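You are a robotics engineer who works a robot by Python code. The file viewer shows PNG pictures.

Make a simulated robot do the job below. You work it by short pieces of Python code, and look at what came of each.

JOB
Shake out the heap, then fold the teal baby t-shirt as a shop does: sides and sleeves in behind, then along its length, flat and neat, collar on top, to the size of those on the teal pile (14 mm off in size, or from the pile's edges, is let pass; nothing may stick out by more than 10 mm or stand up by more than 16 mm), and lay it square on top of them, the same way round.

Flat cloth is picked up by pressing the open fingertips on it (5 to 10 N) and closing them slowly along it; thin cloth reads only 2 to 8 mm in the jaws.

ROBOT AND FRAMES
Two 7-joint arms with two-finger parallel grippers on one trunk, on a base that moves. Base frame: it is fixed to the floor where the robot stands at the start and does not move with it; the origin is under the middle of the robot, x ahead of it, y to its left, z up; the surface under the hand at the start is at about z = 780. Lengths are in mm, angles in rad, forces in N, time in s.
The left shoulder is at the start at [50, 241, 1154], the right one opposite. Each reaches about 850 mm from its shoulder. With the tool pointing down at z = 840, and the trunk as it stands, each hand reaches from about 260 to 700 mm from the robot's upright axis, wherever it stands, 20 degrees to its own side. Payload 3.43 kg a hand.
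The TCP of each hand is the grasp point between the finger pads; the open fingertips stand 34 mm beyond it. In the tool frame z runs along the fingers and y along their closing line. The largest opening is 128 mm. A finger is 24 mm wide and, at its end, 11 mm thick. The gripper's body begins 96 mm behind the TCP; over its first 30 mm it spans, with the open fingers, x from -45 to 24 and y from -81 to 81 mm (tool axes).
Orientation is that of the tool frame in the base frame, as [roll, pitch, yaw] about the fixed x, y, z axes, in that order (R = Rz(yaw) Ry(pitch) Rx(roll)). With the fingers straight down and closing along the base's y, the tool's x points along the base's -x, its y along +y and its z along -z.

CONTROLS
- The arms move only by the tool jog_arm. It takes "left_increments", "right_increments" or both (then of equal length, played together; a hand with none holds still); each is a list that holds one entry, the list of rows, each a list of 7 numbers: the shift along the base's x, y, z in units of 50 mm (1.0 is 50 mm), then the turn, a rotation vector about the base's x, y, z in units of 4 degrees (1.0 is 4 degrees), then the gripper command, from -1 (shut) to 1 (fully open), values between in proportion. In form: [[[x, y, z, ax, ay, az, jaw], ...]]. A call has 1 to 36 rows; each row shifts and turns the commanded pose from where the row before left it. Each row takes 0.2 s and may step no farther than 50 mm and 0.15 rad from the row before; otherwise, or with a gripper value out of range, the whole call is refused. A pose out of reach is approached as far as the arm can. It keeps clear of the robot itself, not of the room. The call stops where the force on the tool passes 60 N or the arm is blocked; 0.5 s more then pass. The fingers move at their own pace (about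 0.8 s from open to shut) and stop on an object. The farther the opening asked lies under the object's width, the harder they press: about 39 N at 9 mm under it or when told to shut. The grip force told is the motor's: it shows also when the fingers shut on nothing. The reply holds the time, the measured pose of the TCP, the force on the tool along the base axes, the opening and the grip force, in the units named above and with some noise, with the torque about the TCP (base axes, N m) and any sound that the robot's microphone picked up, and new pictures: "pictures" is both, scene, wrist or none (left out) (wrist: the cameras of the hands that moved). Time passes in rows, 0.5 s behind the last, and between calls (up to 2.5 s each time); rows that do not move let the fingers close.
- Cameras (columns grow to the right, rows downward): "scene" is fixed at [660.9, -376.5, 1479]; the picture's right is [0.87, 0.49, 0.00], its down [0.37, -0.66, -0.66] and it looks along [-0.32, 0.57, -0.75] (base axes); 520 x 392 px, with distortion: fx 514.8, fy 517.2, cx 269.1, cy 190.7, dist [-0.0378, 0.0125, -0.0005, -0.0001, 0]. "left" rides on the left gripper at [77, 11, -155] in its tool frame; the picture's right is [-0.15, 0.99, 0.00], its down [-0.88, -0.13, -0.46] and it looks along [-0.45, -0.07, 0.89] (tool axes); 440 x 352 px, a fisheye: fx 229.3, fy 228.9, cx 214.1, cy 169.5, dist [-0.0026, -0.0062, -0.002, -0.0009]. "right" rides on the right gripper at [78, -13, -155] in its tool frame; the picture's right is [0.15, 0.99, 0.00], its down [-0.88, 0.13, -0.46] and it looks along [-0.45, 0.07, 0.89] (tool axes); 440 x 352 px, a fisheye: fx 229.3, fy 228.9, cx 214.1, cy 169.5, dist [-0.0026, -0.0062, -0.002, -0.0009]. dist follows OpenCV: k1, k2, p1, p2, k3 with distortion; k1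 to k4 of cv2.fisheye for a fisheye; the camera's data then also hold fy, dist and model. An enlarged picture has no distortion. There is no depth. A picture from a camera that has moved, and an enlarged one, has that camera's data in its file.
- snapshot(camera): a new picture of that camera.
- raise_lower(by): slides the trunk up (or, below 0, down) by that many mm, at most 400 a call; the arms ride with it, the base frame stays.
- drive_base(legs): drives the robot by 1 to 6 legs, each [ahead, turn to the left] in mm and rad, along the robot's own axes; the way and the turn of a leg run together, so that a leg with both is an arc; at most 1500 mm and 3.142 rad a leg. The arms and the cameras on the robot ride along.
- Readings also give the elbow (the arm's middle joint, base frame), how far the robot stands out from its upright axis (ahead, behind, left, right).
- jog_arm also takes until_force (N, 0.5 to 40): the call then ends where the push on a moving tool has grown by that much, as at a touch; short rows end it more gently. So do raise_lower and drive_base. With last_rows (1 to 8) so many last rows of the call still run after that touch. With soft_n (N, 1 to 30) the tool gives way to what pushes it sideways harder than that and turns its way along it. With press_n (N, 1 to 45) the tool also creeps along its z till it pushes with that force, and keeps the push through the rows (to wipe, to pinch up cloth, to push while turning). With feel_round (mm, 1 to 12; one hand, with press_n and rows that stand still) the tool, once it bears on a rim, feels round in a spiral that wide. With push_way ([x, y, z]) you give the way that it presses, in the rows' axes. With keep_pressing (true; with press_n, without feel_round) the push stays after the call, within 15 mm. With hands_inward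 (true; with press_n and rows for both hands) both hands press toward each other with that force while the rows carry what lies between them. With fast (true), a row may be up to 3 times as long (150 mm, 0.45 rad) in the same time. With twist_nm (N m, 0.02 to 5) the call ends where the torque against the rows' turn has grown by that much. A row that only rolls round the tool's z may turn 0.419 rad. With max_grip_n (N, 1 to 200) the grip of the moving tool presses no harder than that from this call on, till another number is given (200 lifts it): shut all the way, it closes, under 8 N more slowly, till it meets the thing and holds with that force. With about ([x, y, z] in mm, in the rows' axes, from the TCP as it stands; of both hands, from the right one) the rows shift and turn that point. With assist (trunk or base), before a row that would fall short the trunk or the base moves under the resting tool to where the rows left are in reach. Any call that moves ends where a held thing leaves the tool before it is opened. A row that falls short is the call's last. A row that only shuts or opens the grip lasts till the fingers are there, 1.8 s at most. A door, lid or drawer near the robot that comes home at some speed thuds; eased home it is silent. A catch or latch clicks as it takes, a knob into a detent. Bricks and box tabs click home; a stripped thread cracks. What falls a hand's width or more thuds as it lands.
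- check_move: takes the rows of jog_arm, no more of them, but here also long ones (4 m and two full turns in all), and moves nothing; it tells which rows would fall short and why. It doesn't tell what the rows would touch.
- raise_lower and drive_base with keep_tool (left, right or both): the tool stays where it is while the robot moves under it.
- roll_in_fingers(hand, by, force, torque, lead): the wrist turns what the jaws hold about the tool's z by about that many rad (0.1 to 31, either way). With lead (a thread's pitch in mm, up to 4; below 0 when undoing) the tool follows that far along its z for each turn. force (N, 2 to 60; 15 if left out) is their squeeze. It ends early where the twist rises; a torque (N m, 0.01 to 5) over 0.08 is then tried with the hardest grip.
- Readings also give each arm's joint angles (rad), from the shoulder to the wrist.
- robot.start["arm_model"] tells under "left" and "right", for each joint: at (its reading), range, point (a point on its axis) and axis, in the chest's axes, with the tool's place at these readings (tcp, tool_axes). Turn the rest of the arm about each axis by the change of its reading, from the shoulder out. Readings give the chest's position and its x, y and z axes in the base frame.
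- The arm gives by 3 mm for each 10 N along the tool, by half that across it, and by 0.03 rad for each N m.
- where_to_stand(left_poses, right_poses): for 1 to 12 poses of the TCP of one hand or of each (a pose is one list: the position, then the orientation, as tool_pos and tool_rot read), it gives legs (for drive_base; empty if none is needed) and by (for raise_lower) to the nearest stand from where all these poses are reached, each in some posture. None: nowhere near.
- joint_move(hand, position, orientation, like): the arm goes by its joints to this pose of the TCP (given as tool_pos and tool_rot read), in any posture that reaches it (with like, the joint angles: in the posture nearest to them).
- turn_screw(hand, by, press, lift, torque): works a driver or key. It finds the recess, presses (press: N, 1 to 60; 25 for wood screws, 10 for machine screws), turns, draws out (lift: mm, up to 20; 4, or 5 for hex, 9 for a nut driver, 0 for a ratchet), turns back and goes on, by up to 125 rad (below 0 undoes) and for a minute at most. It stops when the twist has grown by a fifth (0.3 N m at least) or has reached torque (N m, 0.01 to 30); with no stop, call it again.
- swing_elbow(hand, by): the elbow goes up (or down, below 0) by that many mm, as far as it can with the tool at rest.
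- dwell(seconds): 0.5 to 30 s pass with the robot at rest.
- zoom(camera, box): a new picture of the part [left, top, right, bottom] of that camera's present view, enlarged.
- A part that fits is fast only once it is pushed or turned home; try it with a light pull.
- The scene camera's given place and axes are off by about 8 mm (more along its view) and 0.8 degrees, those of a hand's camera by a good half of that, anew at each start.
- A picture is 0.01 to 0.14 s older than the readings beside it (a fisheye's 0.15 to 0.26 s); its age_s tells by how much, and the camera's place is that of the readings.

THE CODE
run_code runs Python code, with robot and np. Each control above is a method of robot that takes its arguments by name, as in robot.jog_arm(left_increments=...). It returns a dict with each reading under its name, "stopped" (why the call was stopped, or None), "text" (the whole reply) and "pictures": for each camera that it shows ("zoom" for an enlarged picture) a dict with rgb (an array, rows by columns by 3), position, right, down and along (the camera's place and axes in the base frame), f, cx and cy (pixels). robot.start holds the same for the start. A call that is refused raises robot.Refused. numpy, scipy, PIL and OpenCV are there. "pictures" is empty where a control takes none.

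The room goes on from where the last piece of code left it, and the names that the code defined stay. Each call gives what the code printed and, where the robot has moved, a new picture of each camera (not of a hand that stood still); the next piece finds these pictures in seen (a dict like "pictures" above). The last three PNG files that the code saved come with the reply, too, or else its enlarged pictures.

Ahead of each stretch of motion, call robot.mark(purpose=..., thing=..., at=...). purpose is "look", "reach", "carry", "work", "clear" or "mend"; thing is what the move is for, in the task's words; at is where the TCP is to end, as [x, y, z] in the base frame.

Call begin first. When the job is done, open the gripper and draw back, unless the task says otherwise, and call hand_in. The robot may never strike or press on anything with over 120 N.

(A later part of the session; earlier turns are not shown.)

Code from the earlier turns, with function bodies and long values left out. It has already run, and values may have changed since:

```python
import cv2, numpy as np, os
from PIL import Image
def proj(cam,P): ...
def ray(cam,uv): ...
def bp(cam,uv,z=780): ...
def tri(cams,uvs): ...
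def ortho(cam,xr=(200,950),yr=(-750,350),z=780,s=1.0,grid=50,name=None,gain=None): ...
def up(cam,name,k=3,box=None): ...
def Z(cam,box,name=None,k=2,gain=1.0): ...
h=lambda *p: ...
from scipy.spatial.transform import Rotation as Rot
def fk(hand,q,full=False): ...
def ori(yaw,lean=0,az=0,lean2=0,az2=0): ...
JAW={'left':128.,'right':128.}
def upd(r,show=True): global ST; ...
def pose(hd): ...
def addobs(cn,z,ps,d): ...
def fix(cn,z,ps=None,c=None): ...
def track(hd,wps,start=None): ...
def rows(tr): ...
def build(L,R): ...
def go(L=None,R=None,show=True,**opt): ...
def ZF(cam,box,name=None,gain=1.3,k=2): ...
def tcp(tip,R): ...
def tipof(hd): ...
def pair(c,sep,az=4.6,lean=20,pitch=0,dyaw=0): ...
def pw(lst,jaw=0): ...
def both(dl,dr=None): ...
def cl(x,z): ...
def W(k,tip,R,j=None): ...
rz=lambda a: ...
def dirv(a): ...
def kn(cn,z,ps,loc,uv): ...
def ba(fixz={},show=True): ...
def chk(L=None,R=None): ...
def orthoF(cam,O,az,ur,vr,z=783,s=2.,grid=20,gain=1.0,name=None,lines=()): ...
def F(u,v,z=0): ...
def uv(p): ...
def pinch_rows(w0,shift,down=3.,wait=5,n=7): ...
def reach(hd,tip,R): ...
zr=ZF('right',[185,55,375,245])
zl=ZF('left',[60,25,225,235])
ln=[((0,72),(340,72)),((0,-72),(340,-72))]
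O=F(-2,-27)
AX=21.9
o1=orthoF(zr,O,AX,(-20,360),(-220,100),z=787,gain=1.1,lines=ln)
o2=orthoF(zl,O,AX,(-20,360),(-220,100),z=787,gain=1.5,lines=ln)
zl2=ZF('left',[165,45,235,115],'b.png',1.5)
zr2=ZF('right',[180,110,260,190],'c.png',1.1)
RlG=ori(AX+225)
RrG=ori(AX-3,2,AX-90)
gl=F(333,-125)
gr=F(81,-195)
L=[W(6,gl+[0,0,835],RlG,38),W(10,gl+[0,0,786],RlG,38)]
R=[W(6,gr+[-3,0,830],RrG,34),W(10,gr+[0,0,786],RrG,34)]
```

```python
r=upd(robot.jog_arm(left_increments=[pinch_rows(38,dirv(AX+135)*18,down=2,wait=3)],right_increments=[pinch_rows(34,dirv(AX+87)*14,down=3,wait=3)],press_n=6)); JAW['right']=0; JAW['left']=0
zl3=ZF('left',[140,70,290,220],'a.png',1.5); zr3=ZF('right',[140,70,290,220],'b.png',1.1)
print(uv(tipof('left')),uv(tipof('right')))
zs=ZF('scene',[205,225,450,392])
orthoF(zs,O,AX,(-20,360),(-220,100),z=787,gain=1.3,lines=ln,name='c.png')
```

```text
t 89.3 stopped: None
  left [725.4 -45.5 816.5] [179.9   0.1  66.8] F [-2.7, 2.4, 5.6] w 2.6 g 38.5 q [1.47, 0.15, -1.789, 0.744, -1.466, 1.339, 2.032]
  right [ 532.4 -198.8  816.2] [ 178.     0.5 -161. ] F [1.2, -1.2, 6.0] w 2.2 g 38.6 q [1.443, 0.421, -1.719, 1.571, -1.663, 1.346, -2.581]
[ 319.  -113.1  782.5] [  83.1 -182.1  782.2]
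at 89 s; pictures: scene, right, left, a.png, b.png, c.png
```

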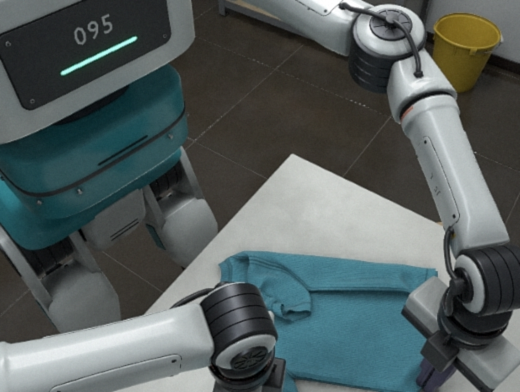

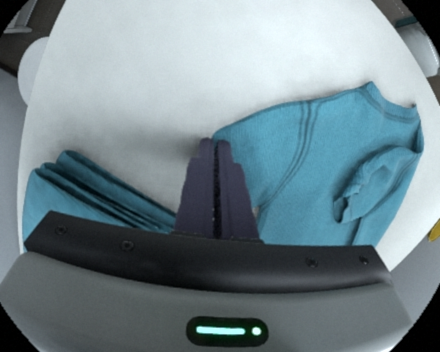

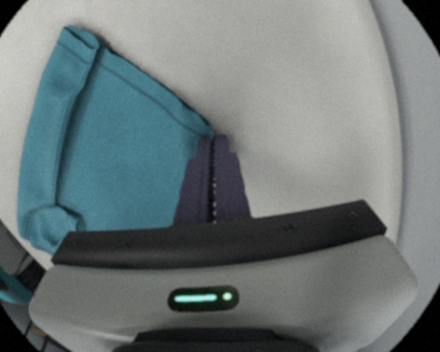

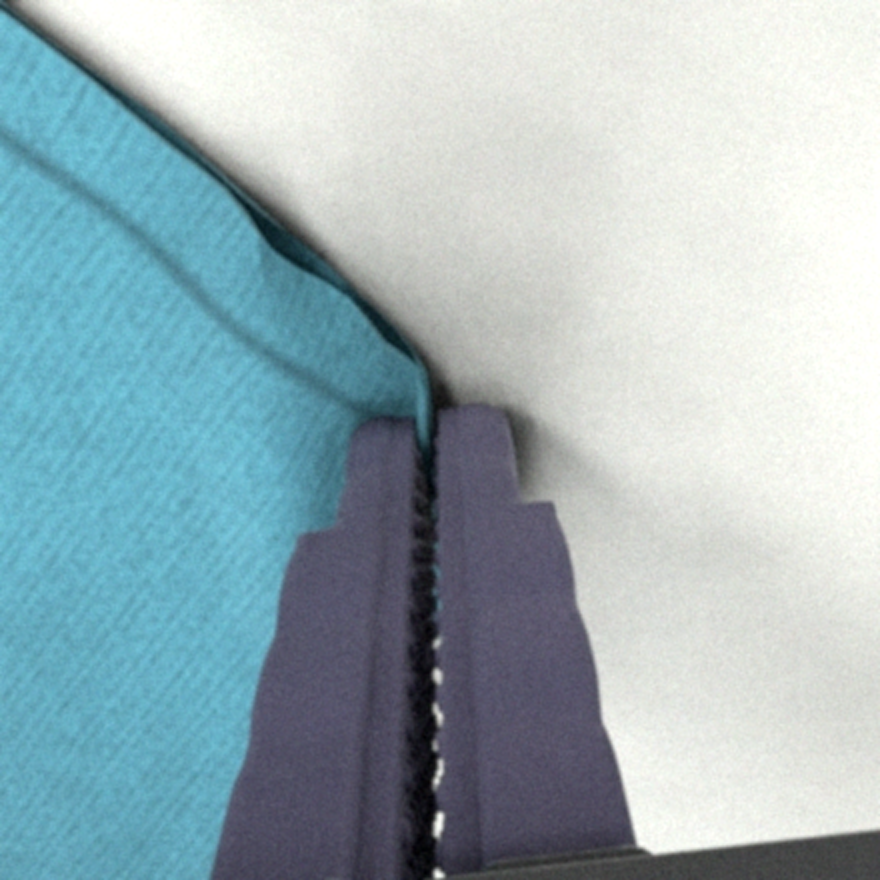

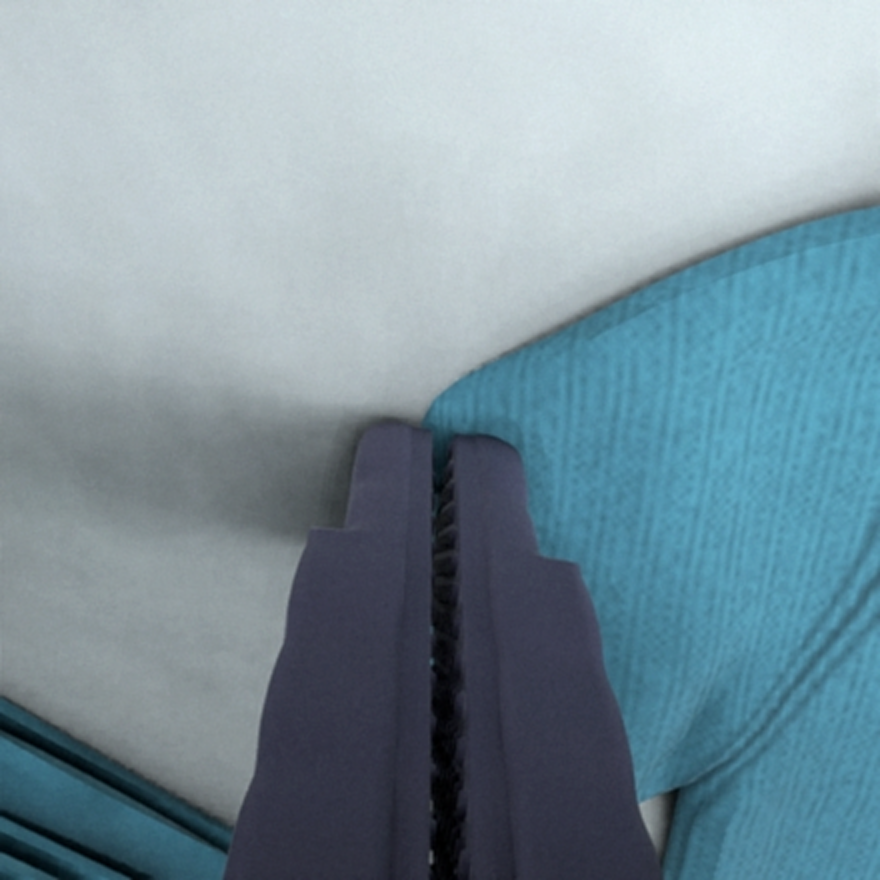

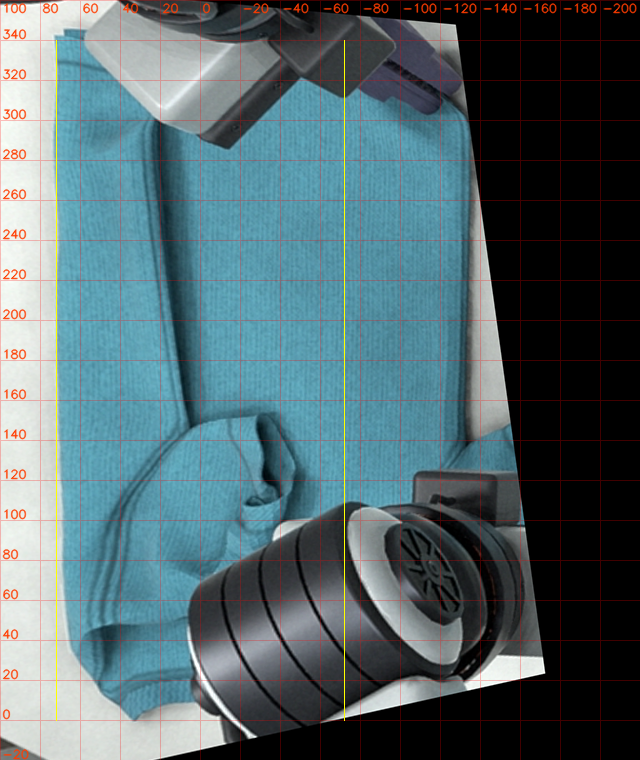

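```python
zl=ZF('left',[10,20,225,240]); zr=ZF('right',[230,70,430,250])
o1=orthoF(zr,O,AX,(-20,360),(-220,100),z=787,gain=1.1,lines=ln); o2=orthoF(zl,O,AX,(-20,360),(-220,100),z=787,gain=1.5,lines=ln)
Image.fromarray(np.hstack([o1,o2])).save('a.png'); print(uv(zr['position']),uv(zl['position']))
```

```text
[   5.2 -195.9  965.7] [383.4 -66.3 976.5]
at 89 s; pictures: a.png
```

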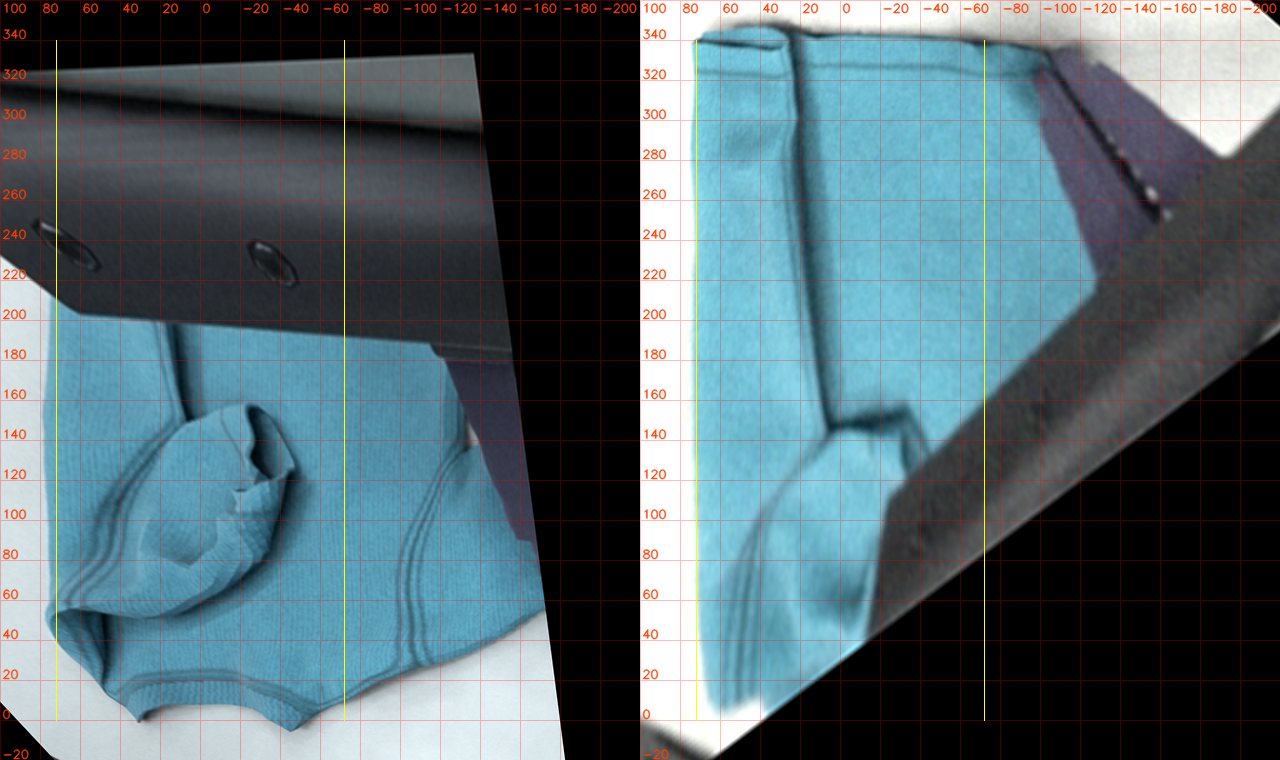

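```python
L=[];R=[]
for i,k in enumerate([4,7,10,13,16,21]):
    f=(i+1)/6; th=np.pi*f
    L.append(W(k,F(320,-75-38*np.cos(th),784+34*np.sin(th)+10*f),ori(AX+225-80*f,12*f,AX+90),0))
    R.append(W(k,F(83+2*f,-84-98*np.cos(th),784+84*np.sin(th)+23*f),ori(AX-3+6*f,14*f,AX+90),0))
if chk(L,R):
    robot.mark(purpose='work',thing='fold the right side and sleeve of the teal baby t-shirt in behind',at=R[-1][1].tolist())
    r=go(L,R)
    zl=ZF('left',[120,30,400,240]); zr=ZF('right',[90,20,330,240],'b.png',1.1); zs=ZF('scene',[205,225,450,392])
    o=[orthoF(z,O,AX,(-20,360),(-120,100),z=787,gain=g,lines=ln) for z,g in((zr,1.1),(zl,1.5),(zs,1.3))]
    Image.fromarray(np.hstack(o)).save('a.png'); print(uv(zr['position']),uv(zl['position']))
```

```text
left_increments 21 max step 7.4 max turn 0.083
right_increments 21 max step 18.3 max turn 0.026
every row is in reach
t 93.7 stopped: None
  left [696.4  31.9 825.8] [170.4  -6.7 -12.7] F [-1.9, 2.2, 3.9] w 2.6 g 39.4 q [1.478, 0.648, -1.738, 1.398, -1.573, 1.136, 0.792]
  right [456.1  -7.2 835.9] [-166.4   -1.1 -155.7] F [0.4, 0.3, -0.3] w 2.2 g 39.3 q [1.524, -0.204, -1.812, 1.562, -1.71, 1.559, -2.056]
[ 10.6  44.5 985.8] [377.8 -51.8 994. ]
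at 94 s; pictures: scene, right, left, b.png, a.png
```

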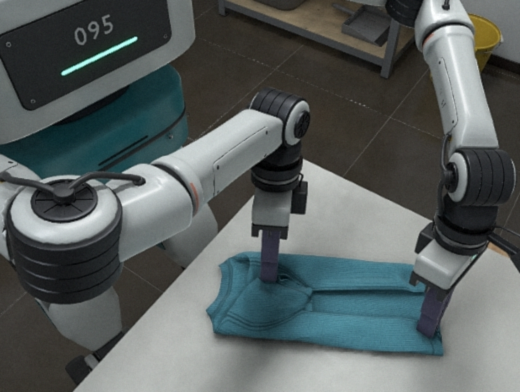

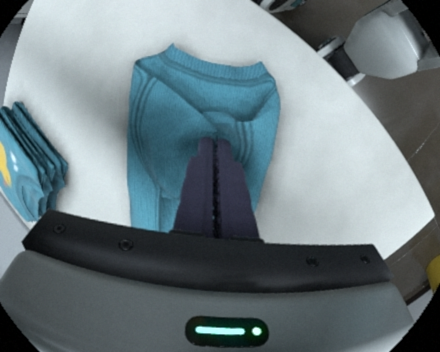

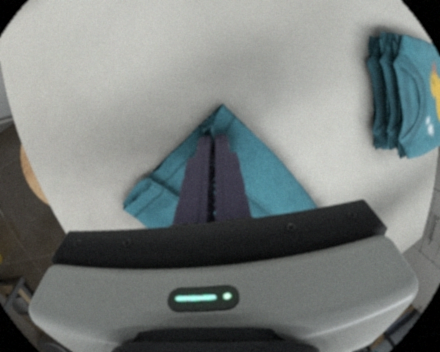

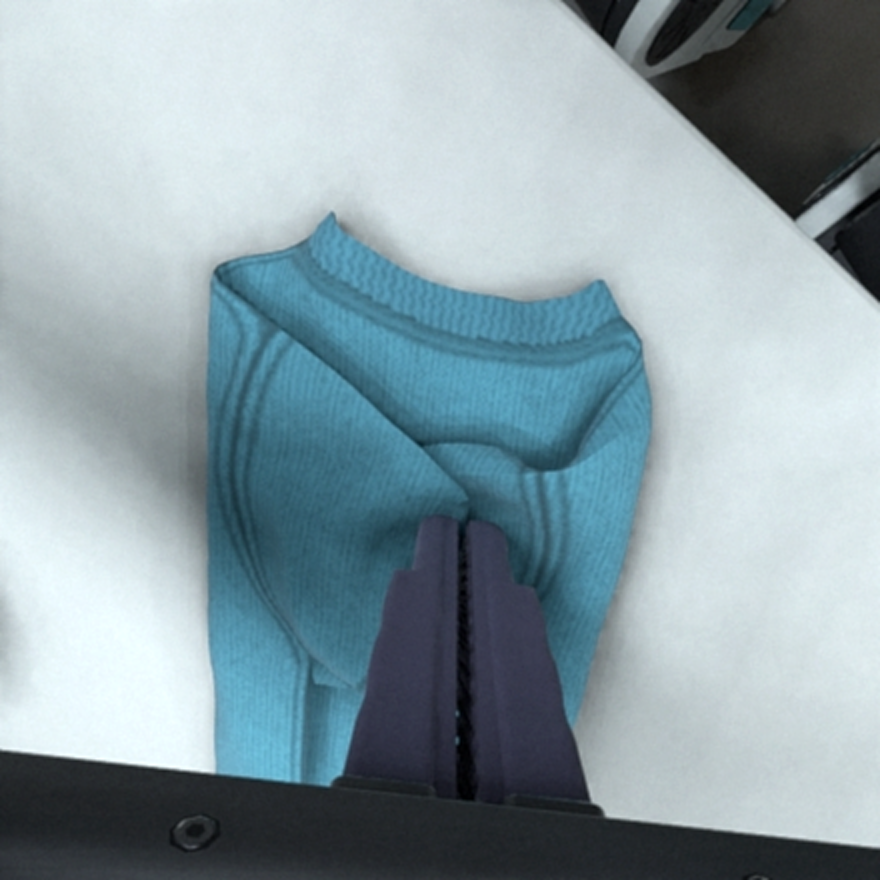

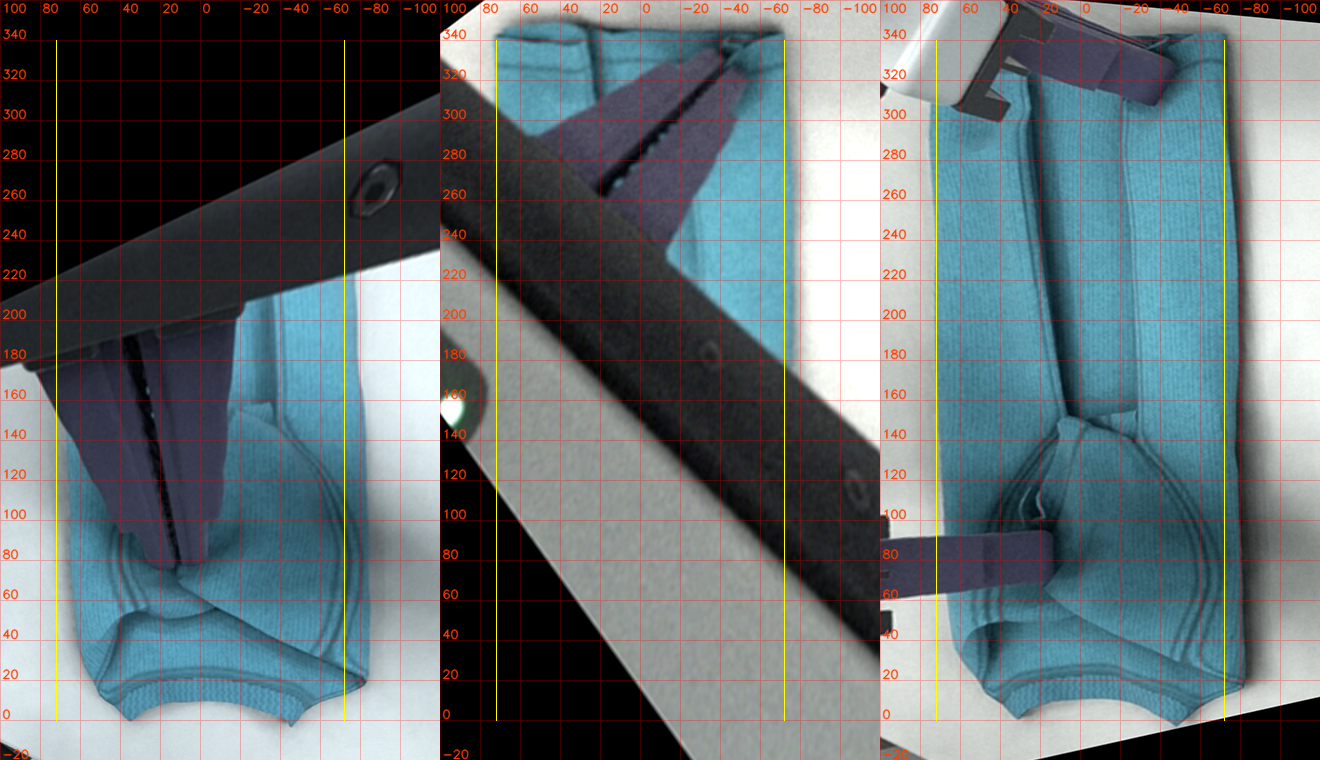

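```python
dl=dirv(AX+52); tl=F(320,-32,794); 
RlV=ori(AX+145,4,AX+90); RrV=ori(AX+2,4,AX+90)
L=[W(3,tl,ori(AX+145,10,AX+90),0),W(6,tl+dl*10,RlV,22),W(9,tl+dl*26+[0,0,-1],RlV,22),W(12,tl+dl*26+[0,0,30],RlV,26)]
R=[W(3,F(85,22,808),ori(AX+3,12,AX+90),0),W(6,F(85,31,810),RrV,20),W(9,F(85,44,809),ori(AX),20),W(12,F(85,44,800),ori(AX),20)]
if chk(L,R):
    r=go(L,R)
    zs=ZF('scene',[200,225,450,392],'a.png',1.3); zr=ZF('right',[90,20,330,240],'b.png',1.1)
```

```text
left_increments 12 max step 14.9 max turn 0.047
right_increments 12 max step 4.7 max turn 0.057
every row is in reach
t 97.0 stopped: None
  left [702.1  57.3 858.2] [176.6  -2.7 -13. ] F [-3.0, 2.4, 1.9] w 28.8 g 0.0 q [1.555, 0.621, -1.742, 1.339, -1.531, 1.318, 0.761]
  right [450.3  13.  834.4] [-179.5   -0.1 -157.7] F [0.9, -0.2, -0.1] w 20.0 g 0.1 q [1.463, -0.098, -1.737, 1.606, -1.688, 1.429, -2.084]
at 97 s; pictures: scene, right, left, a.png, b.png
```

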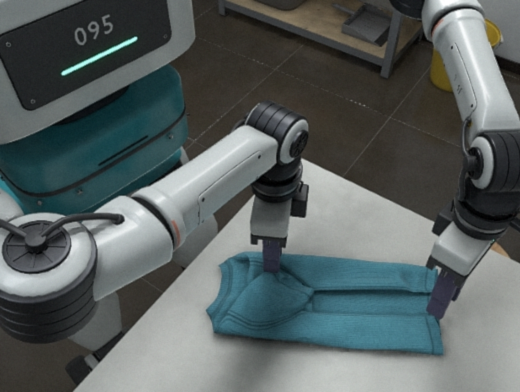

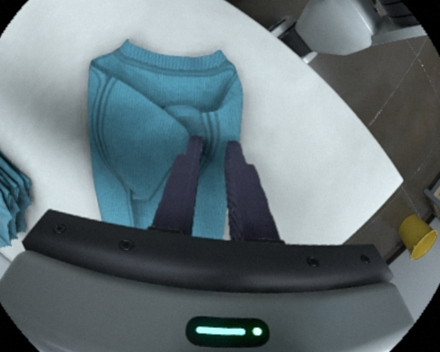

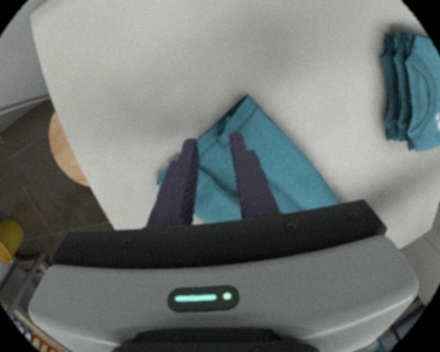

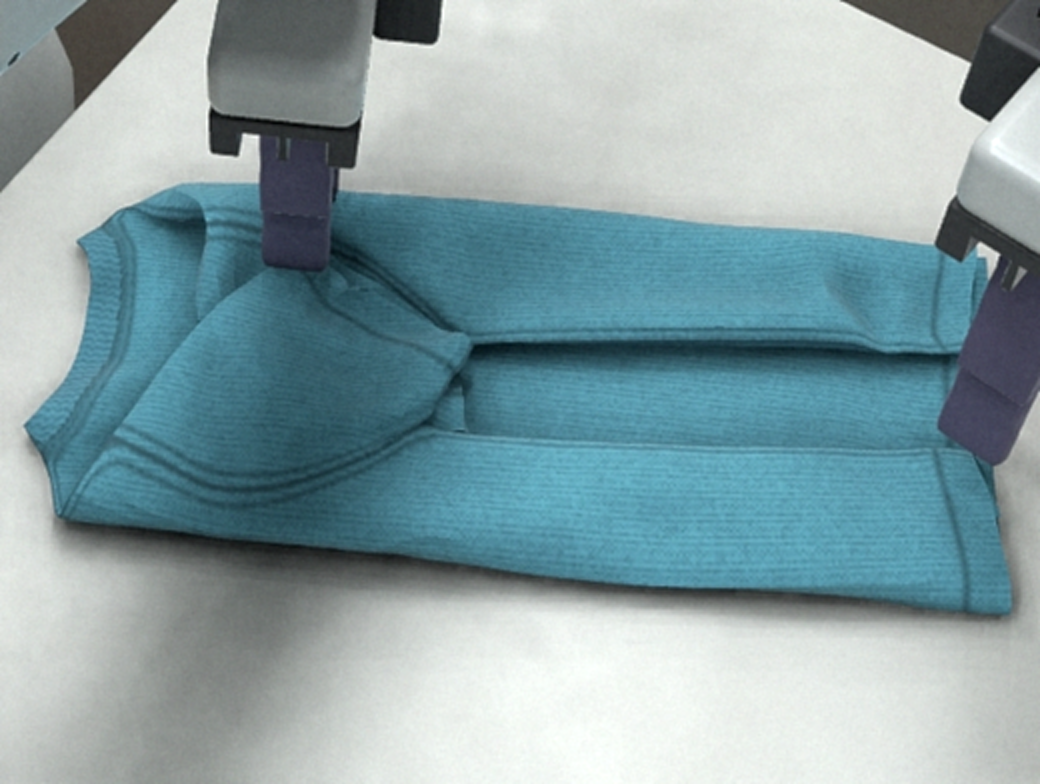

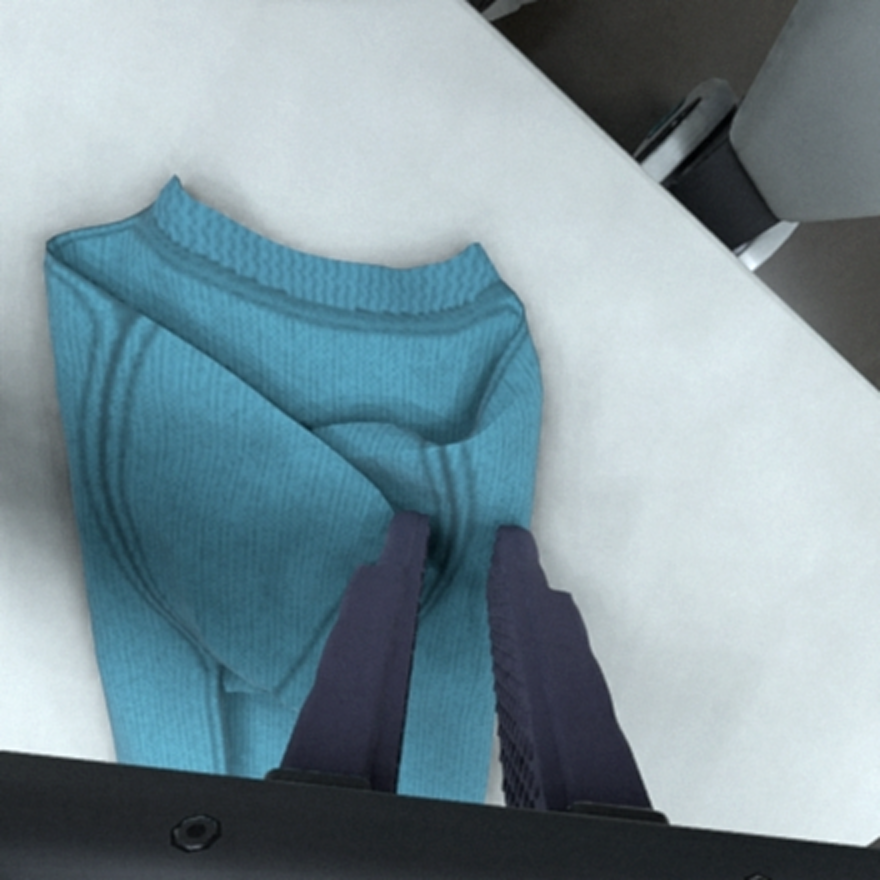

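```python
for nm,a,b in(('cuff under',(468,350),(275,692)),('L seam',(206,217),(447,445)),('R seam',(116,432),(136,315)),('R armpit',(432,429),(215,657)),('collar R',(25,428),(177,176)),('collar L',(78,242),(474,242)),('R corner',(60,515),(48,245))):
    p,e=tri([zs,zr],[h(*a),h(*b)]); print(nm,uv(p),np.round(e,1))
def sweep(cams,O,az,ur,vr,zs_,s=2.,win=15):
    sc=[]
    for z in zs_:
        ims=[cv2.cvtColor(orthoF(c,O,az,ur,vr,z=z,s=s,grid=0),cv2.COLOR_RGB2GRAY).astype(np.float32) for c in cams]
        ims=[cv2.GaussianBlur(i,(0,0),1.0)-cv2.GaussianBlur(i,(0,0),5) for i in ims]
        g=lambda x: cv2.GaussianBlur(x,(0,0),win)
        t=0
        for i in range(len(ims)):
            for j in range(i): t=t+g(ims[i]*ims[j])/np.sqrt(g(ims[i]**2)*g(ims[j]**2)+1e-3)
        sc.append(t)
    sc=np.array(sc); return np.array(zs_)[sc.argmax(0)],sc.max(0)
zs1=ZF('scene',[202,245,322,345]); zr1=ZF('right',[85,35,250,215])
Hh,Sc=sweep([zs1,zr1],O,AX,(0,170),(-90,80),np.arange(778,815,1.),s=3,win=14)
print(np.where(Sc>.25,Hh-780,-9)[15::30,15::30].astype(int))
```

```text
cuff under [149.2  -9.8 804.1] [4.9 4.9]
L seam [ 50.3  34.4 808.5] [0.3 0.3]
R seam [ 31.6 -53.1 799.6] [0.8 0.8]
R armpit [141.3 -35.3 794.9] [1.8 1.8]
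collar R [ -3.5 -47.5 783.2] [0.4 0.4]
collar L [ -0.6  33.7 781.5] [0.4 0.4]
R corner [ 17.6 -81.2 788.5] [0.3 0.3]
[[-9 -9  1 -9 12 -9 -9 -9 -9 22 16 21 22 19 20  7  7]
 [-9 -9  1  0 -9 -9 -9 -9 -9 -9 15 17 22 19 19 -9  5]
 [-9 18 19 -9 -9 -9 -9 29 30 -9 -9 18 18 18 19  9  9]
 [-9 -9 -9 18 -9 -9 -9 30 21 24 19 18 18 18 19  9 -9]
 [-9 -9 24 19 25 -9 -9 16 17 -9 -9 -9 21 -9 19 -9 -9]
 [-9 -9 27 19 11 -9 -9 15 15 18 -9  5 -9 20 20 -9 -9]
 [-9 -9 -9 11 11 -9 10 14 -9 18 -9 23 -9 20 20 19 19]
 [-9 -9 -9 -9 -9 -9 16 -9 20 21 25 26 -9 19 19 18 11]
 [-9 -9 -9 -9  1 -9 19 20 21 24 25 25 -9 19 18 18 10]
 [-9 -9 34 -9  1 -9 18 20 21 23 -9 -9 -9 17 17 17  4]
 [-9 -9 -9 -9 -9 -9 18 19 21 20 19 18 17 17 17 17  9]
 [-9 10 -9 26 26 25 20 20 20 20 20 20 20 20 19 19  9]
 [ 3 -9 -9 25 27 18 14 14 20 20 18 17 20 21 20 -9  8]
 [ 4  5  7 10  5  5  5  4  4  4 18 17 17 20 20 -9  7]
 [ 6  7  4  7  5  5  3  2  1  2  6  9 17 17 17 -9  7]
 [ 8  9  2  1  1  5  3  2  1  1 31  9  9 -9  4  7  6]
 [11 11  1  1  1  0  0 -2 -2  1  2  4  5  2  2  6  2]]
at 97 s; pictures: 184_zoom.png, 185_zoom.png
```

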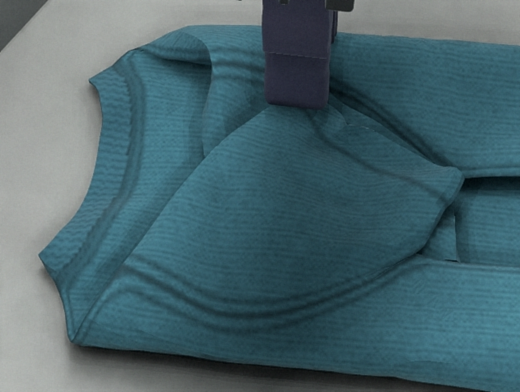

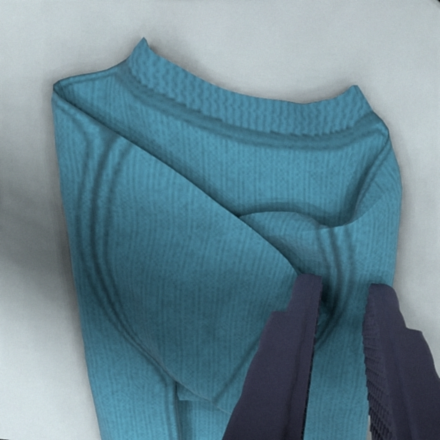

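```python
zs1b=ZF('scene',[212,240,302,308])
robot.mark(purpose='work',thing='press the side fold of the teal baby t-shirt flat',at=F(85,48,820).tolist())
g=JAW['right']/64-1; dv=dirv(AX+90)
r=upd(robot.jog_arm(right_increments=[[[dv[0]*4/50,dv[1]*4/50,-6/50,0,0,0,g],[0,0,-6/50,0,0,0,g]]+[[0,0,0,0,0,0,g]]*4],press_n=15))
print(uv(tipof('right')))
zs1c=ZF('scene',[212,240,302,308],'a.png',1.3)
r=go(None,[W(4,F(85,48,835),ori(AX),20)])
zs1d=ZF('scene',[212,240,302,308],'b.png',1.3); zr1d=ZF('right',[100,30,265,210],'c.png',1.1)
Hh,Sc=sweep([zs1d,zr1d],O,AX,(0,170),(-90,80),np.arange(778,815,1.),s=3,win=14)
print(np.where(Sc>.25,Hh-780,-9)[15::30,15::30].astype(int))
```

```text
t 98.4 stopped: None
  left [701.5  57.1 858.4] [176.6  -2.7 -13. ] F [-2.9, 2.3, 1.6] w 25.7 g 0.0 q [1.553, 0.621, -1.742, 1.339, -1.531, 1.318, 0.761]
  right [449.  17. 819.] [-179.1    0.1 -157.8] F [-1.8, -2.7, 14.4] w 20.2 g 0.6 q [1.438, -0.119, -1.765, 1.583, -1.714, 1.41, -2.077]
[ 85.9  47.6 785. ]
t 99.7 stopped: None
  left [702.2  57.3 858.4] [176.6  -2.7 -13. ] F [-2.7, 2.7, 1.9] w 25.7 g 0.0 q [1.555, 0.621, -1.742, 1.339, -1.531, 1.318, 0.761]
  right [447.8  16.3 863.2] [ 179.3    0.  -158.3] F [0.0, 1.0, -1.8] w 20.0 g 0.1 q [1.503, -0.086, -1.682, 1.635, -1.639, 1.459, -2.066]
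[[-9 -9 -9 -9 -9 -9 -9 -9 -9 -9 -9 -9 -9 -9 -9 -9 -9]
 [-9 -9 -9 -9 -9 -9 -9 -9 -9 -9 -9 -9 -9 -9 -9 -9 -9]
 [-9 -9 -9 -9 -9 -9 -9 -9 -9 -9 -9 -9 -9 -9 -9 -9 -9]
 [-9 -9 -9 -9 -9 -9 -9 -9 -9 -9 -9 -9 -9 -9 -9 -9 -9]
 [-9 -9 -9 -9 -9 -9 -9 16 -9 -9 -9 -9 -9 -9 -9 -9 -9]
 [-9 20 21 -1 -2 -9 14 14 17 18 -9 -9 -9 -9 -9 -9 -9]
 [-9 21 21 11 10 -9 14 14 18 18 -9 -9 -9 -9 -9 -9 -9]
 [-9 -9 -9 10 11 17 13 15 18 -9 25 -9 -9 -9 -9 -9 -9]
 [-9 -9 -2  9  9 15 14 16 17 -9 24 -9 -9 -9 -9 -9 -9]
 [-9 -9  0 10 10 15 15 -9 -9 -9 -9 -9 -9 -9 -9 -9 -9]
 [-9 -9 -9 -9 -9 14 16 17 17 19 18 -9 -9 -9 -9 -9 -9]
 [-9 10 -9 24 23 23 16 18 18 19 19 -9 -9 -9 -9 -9 -9]
 [-1 10 -9 11 14 14 14 11 19 18 16 -9 -9 -9 -9 -9 -9]
 [-9  7 -9 10 11  4  4  1  0 -9 16 15 -9 -9 -9 -9 -9]
 [-9  4 -9  7  5  1  1  0  0  1  5 -9 -9 -9 -9 -9 -9]
 [-9  2  1  0  5  5 -2  1  0  1 -9 26 -9 -9 -9 -9 -9]
 [-9  0  0 -1  0  0 -2 -2 -2 -2 -9 -9 -9 -9 -9 -9 -9]]
at 100 s; pictures: scene, right, left, a.png, b.png, c.png
```

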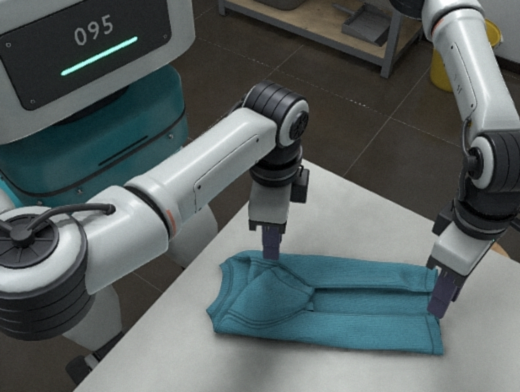

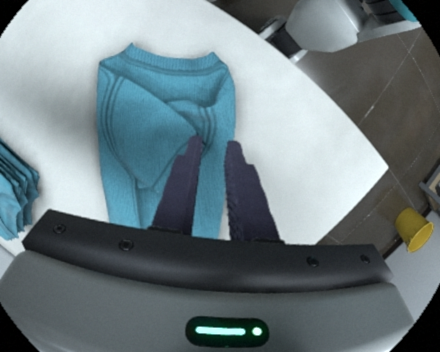

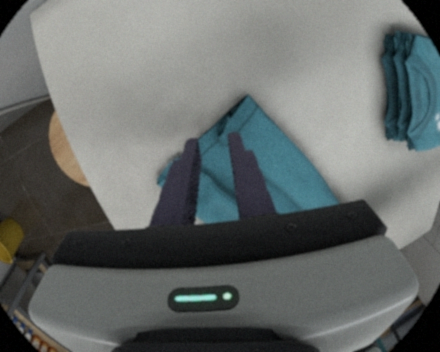

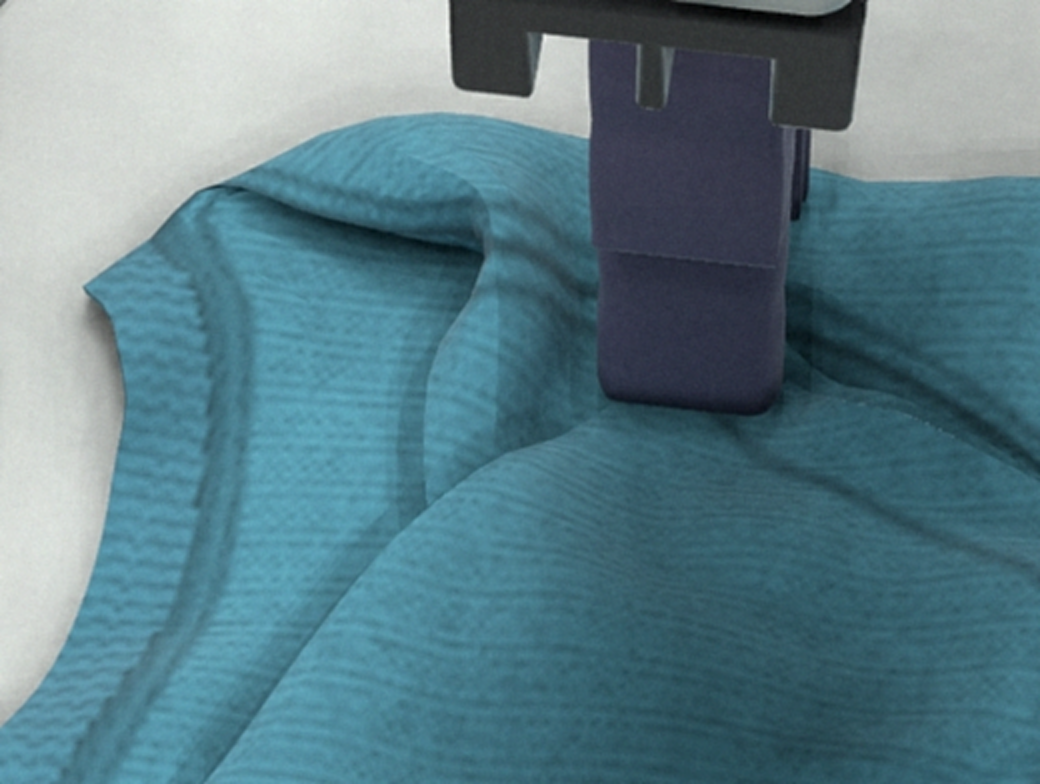

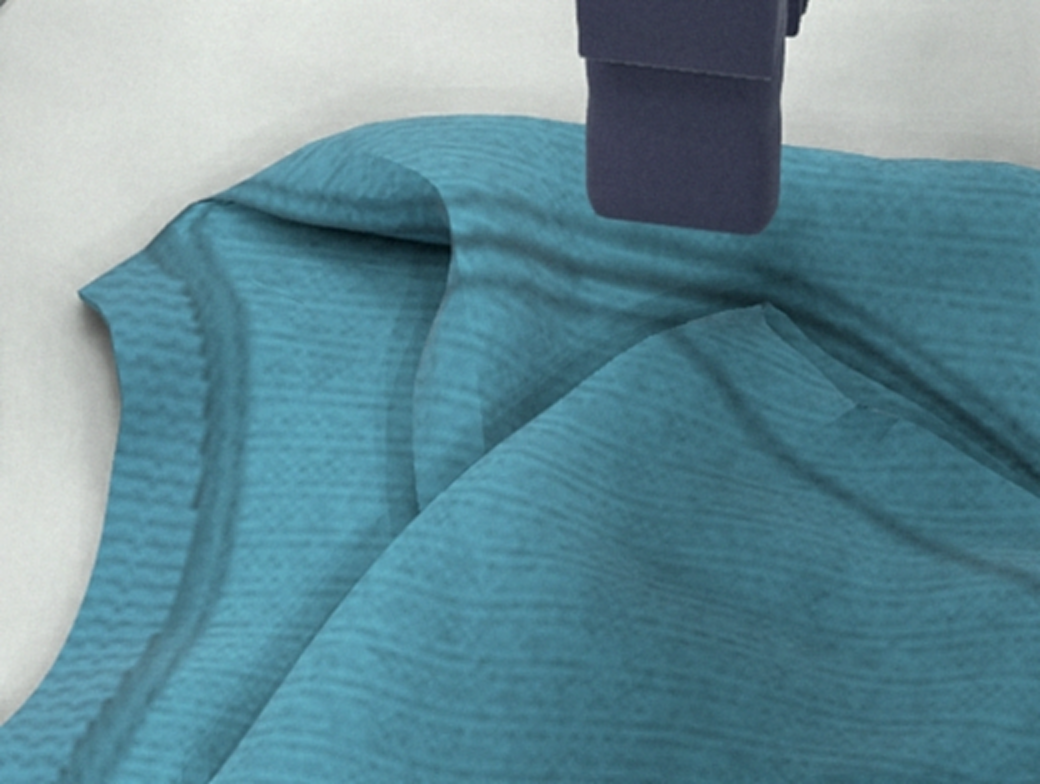

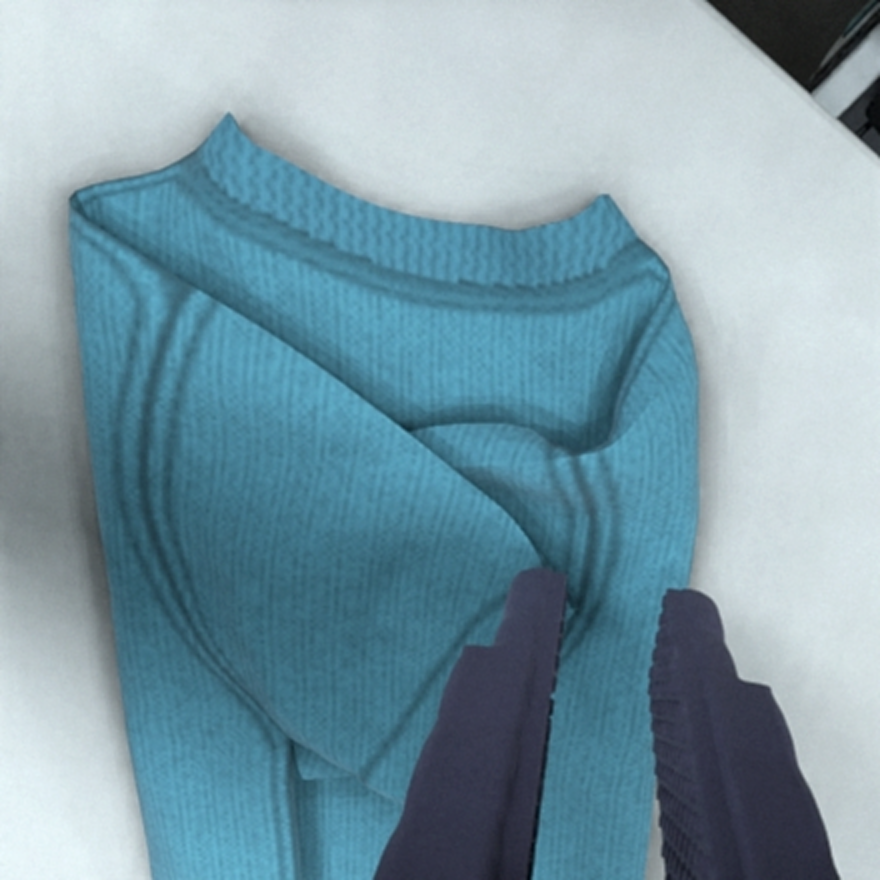

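```python
a=zs1b['rgb'].astype(float); b=zs1d['rgb'].astype(float)
im=np.stack([a[...,1],b[...,1],b[...,1]],-1)*1.5
Image.fromarray(cv2.resize(np.clip(im,0,255).astype(np.uint8),None,fx=2,fy=2,interpolation=cv2.INTER_CUBIC)).save('a.png')
Image.fromarray(cv2.resize(np.clip(a*1.3,0,255).astype(np.uint8),None,fx=2,fy=2,interpolation=cv2.INTER_CUBIC)).save('b.png')
zs=ZF('scene',[200,225,450,392]); zl=ZF('left',[120,60,360,240]); zr=ZF('right',[85,30,260,240])
o=[orthoF(z,O,AX,(-20,360),(-120,100),z=789,gain=g,lines=ln) for z,g in((zr,1.1),(zl,1.5),(zs,1.3))]
Image.fromarray(np.hstack(o)).save('c.png'); print(uv(zr['position']),uv(zl['position']))
```

```text
[   9.9   35.3 1013.1] [ 391.9  -51.4 1022.7]
at 100 s; pictures: a.png, b.png, c.png
```

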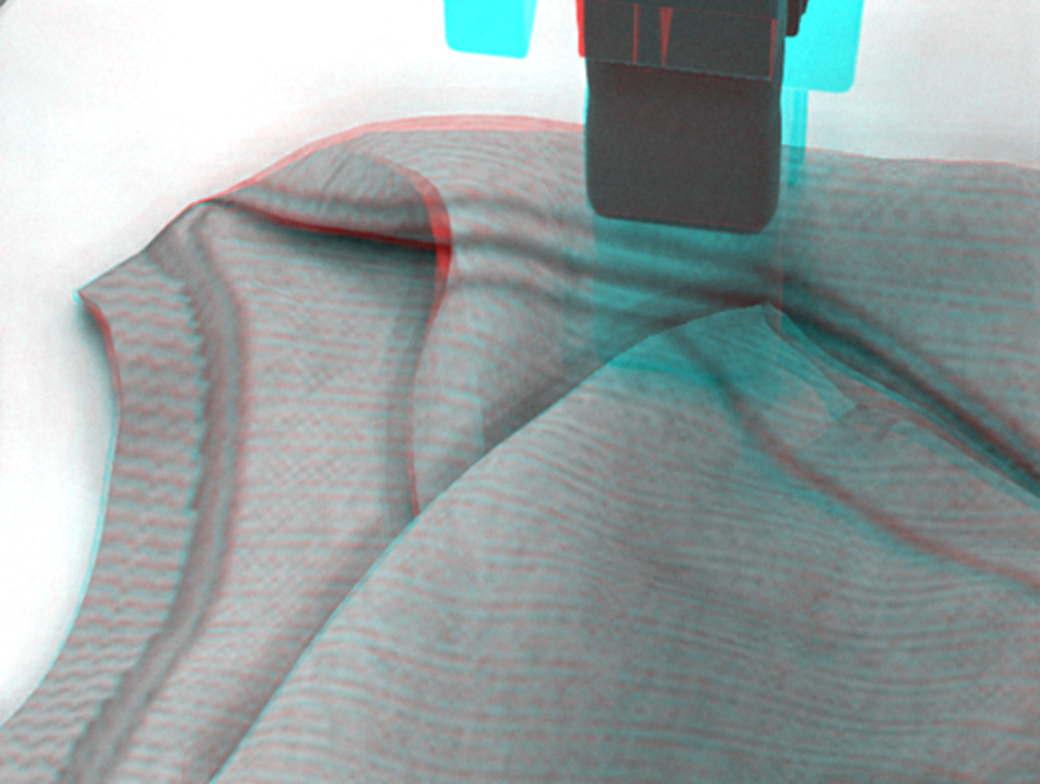

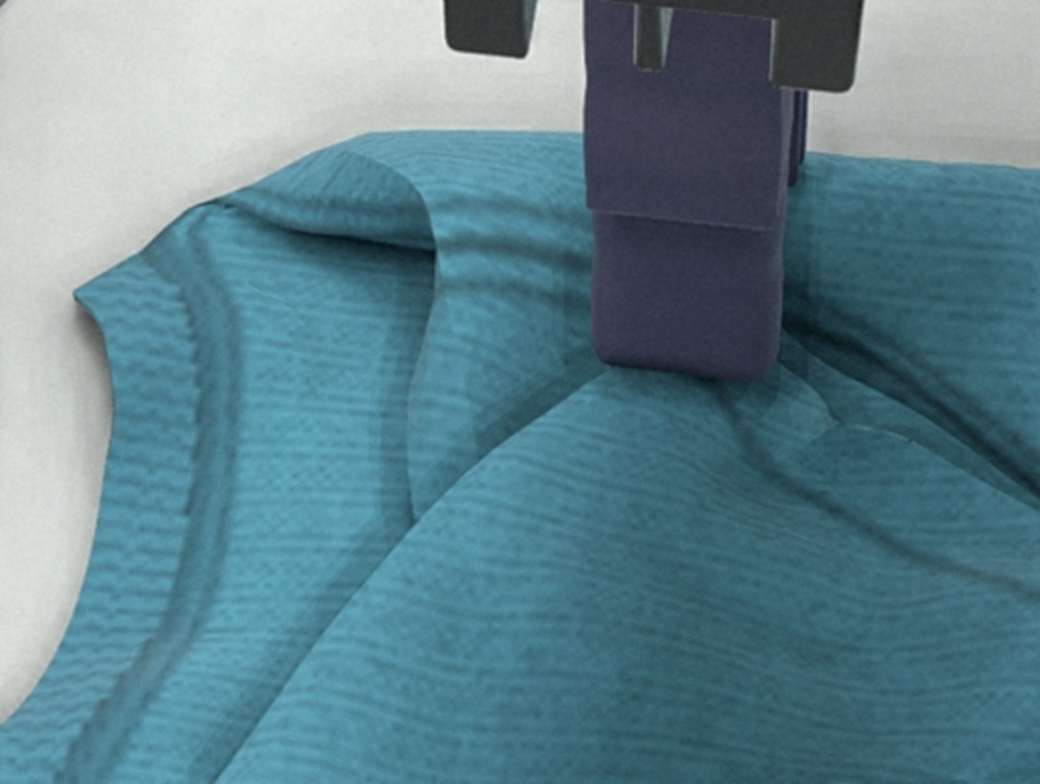

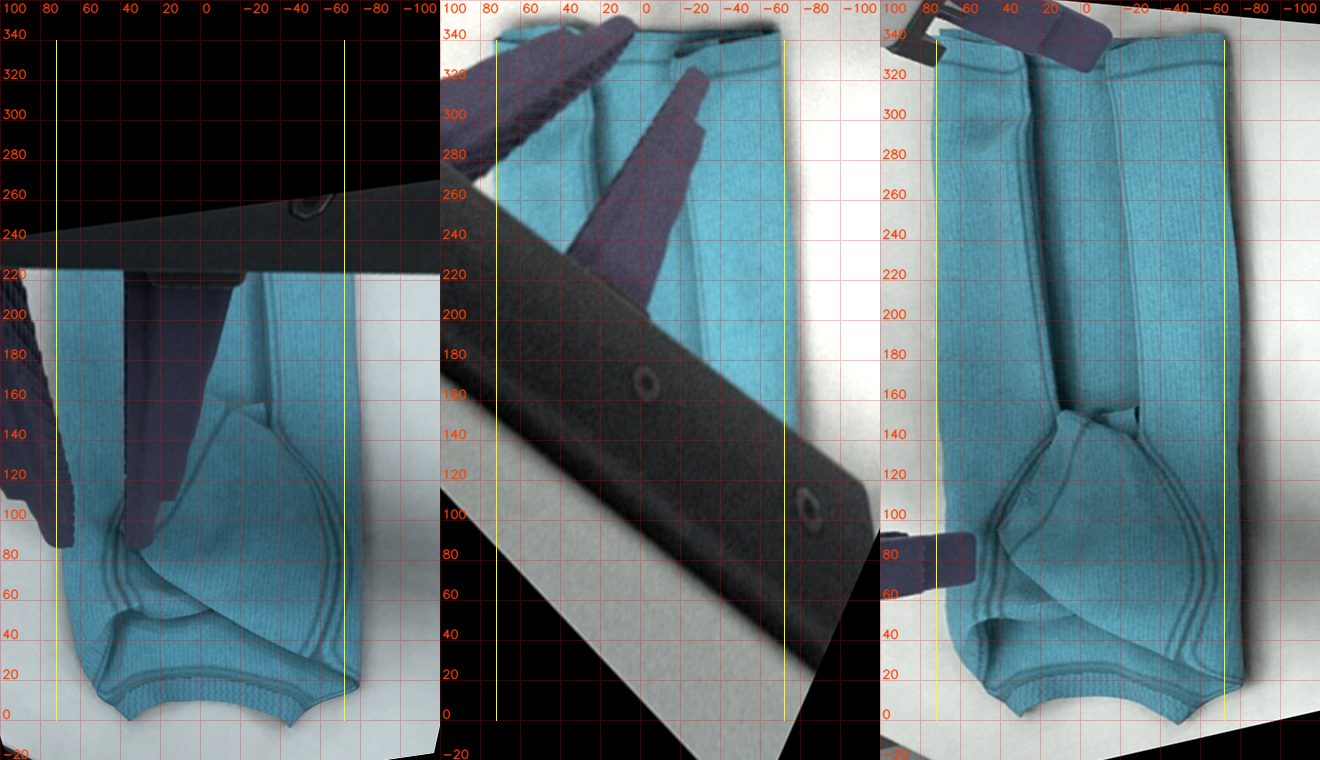

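```python
import re
def longrows(hd,seq):
    p,R=pose(hd); out=[]
    for (tp,Rt,turn) in seq:
        P=tcp(tp,Rt)
        if turn is None: rv=np.degrees((Rot.from_matrix(Rt)*Rot.from_matrix(R).inv()).as_rotvec())
        else: rv=np.array([0,0,turn]); Rt=rz(turn)@R; P=tcp(tp,Rt)
        out.append([float(x) for x in (P-p)/50]+[float(x) for x in rv/4]+[-0.5]); p,R=P,Rt
    return [out]
hdg=-15.6; B=np.array([104,4,0.]); f_=dirv(hdg); l_=dirv(hdg+90)
def test(sep,ll,lr,rout):
    c=B+f_*500+[0,0,900]
    yl=hdg+90; yr=hdg-90-(180 if rout else 0)
    sL=[(c+l_*170,ori(120),None),(c+l_*170,ori(yl),None),(c+l_*170,ori(yl,ll,hdg+90),None),(c+l_*170,ori(yl,ll,hdg+90),None),(c+l_*sep/2,ori(yl,ll,hdg+90),None)]
    sR=[(c-l_*170,ori(22),None),(c-l_*170,ori(-105),None),(c-l_*170,ori((yr-105)/2),None),(c-l_*170,ori(yr,lr,hdg-90),None),(c-l_*sep/2,ori(yr,lr,hdg-90),None)]
    t=robot.check_move(left_increments=longrows('left',sL),right_increments=longrows('right',sR))['text']
    return 'ok' if t.startswith('every') else t[:150]
for a in[(96,20,20,0),(96,15,15,0),(96,25,25,0),(96,30,10,0),(96,20,0,1),(96,25,0,1),(96,15,8,1),(96,20,8,1),(96,30,0,1)]: print(a,test(*a))
```

```text
(96, 20, 20, 0) ok
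(96, 15, 15, 0) ok
(96, 25, 25, 0) ok
(96, 30, 10, 0) ok
(96, 20, 0, 1) ok
(96, 25, 0, 1) ok
(96, 15, 8, 1) ok
(96, 20, 8, 1) ok
(96, 30, 0, 1) ok
at 100 s; pictures: scene
```

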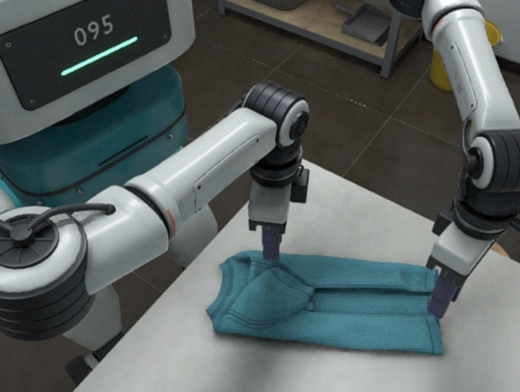

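```python
for a in[(96,10,10,0),(96,5,5,0),(96,0,0,0),(40,0,0,0),(96,10,0,1),(96,0,0,1),(140,0,0,0),(170,0,0,0)]: print(a,test(*a))
z=ZF('scene',[225,70,345,260],None)
im=cv2.resize(np.clip(z['rgb']*1.5,0,255).astype(np.uint8),None,fx=2.2,fy=2.2,interpolation=cv2.INTER_CUBIC)
p,R=pose('right')
for loc in ([78,-13,-155],[0,0,0],[0,0,-96],[0,0,-236]):
    q=(proj(z,p+R@np.array(loc,float))+.5)*2.2; cv2.circle(im,(int(q[0]),int(q[1])),4,(255,0,0),-1)
for x in (-60,-45,60,80,100,120):
    for zz in(-140,-180):
        q=(proj(z,p+R@np.array([x,-13,zz],float))+.5)*2.2; cv2.circle(im,(int(q[0]),int(q[1])),2,(255,255,0),-1)
Image.fromarray(im).save('a.png')
```

```text
(96, 10, 10, 0) ok
(96, 5, 5, 0) ok
(96, 0, 0, 0) left hand would fall short: row 5 (row 5: the arm would meet the other arm; short by 18.0 mm and 0.0 rad; another posture of the arm reaches the last 
(40, 0, 0, 0) left hand would fall short: row 5 (row 5: the arm would meet the other arm; short by 46.0 mm and 0.0 rad; another posture of the arm reaches the last 
(96, 10, 0, 1) ok
(96, 0, 0, 1) left hand would fall short: row 5 (row 5: the arm would meet the other arm; short by 18.0 mm and 0.0 rad; another posture of the arm reaches the last 
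(140, 0, 0, 0) ok
(170, 0, 0, 0) ok
at 100 s; pictures: scene, a.png
```

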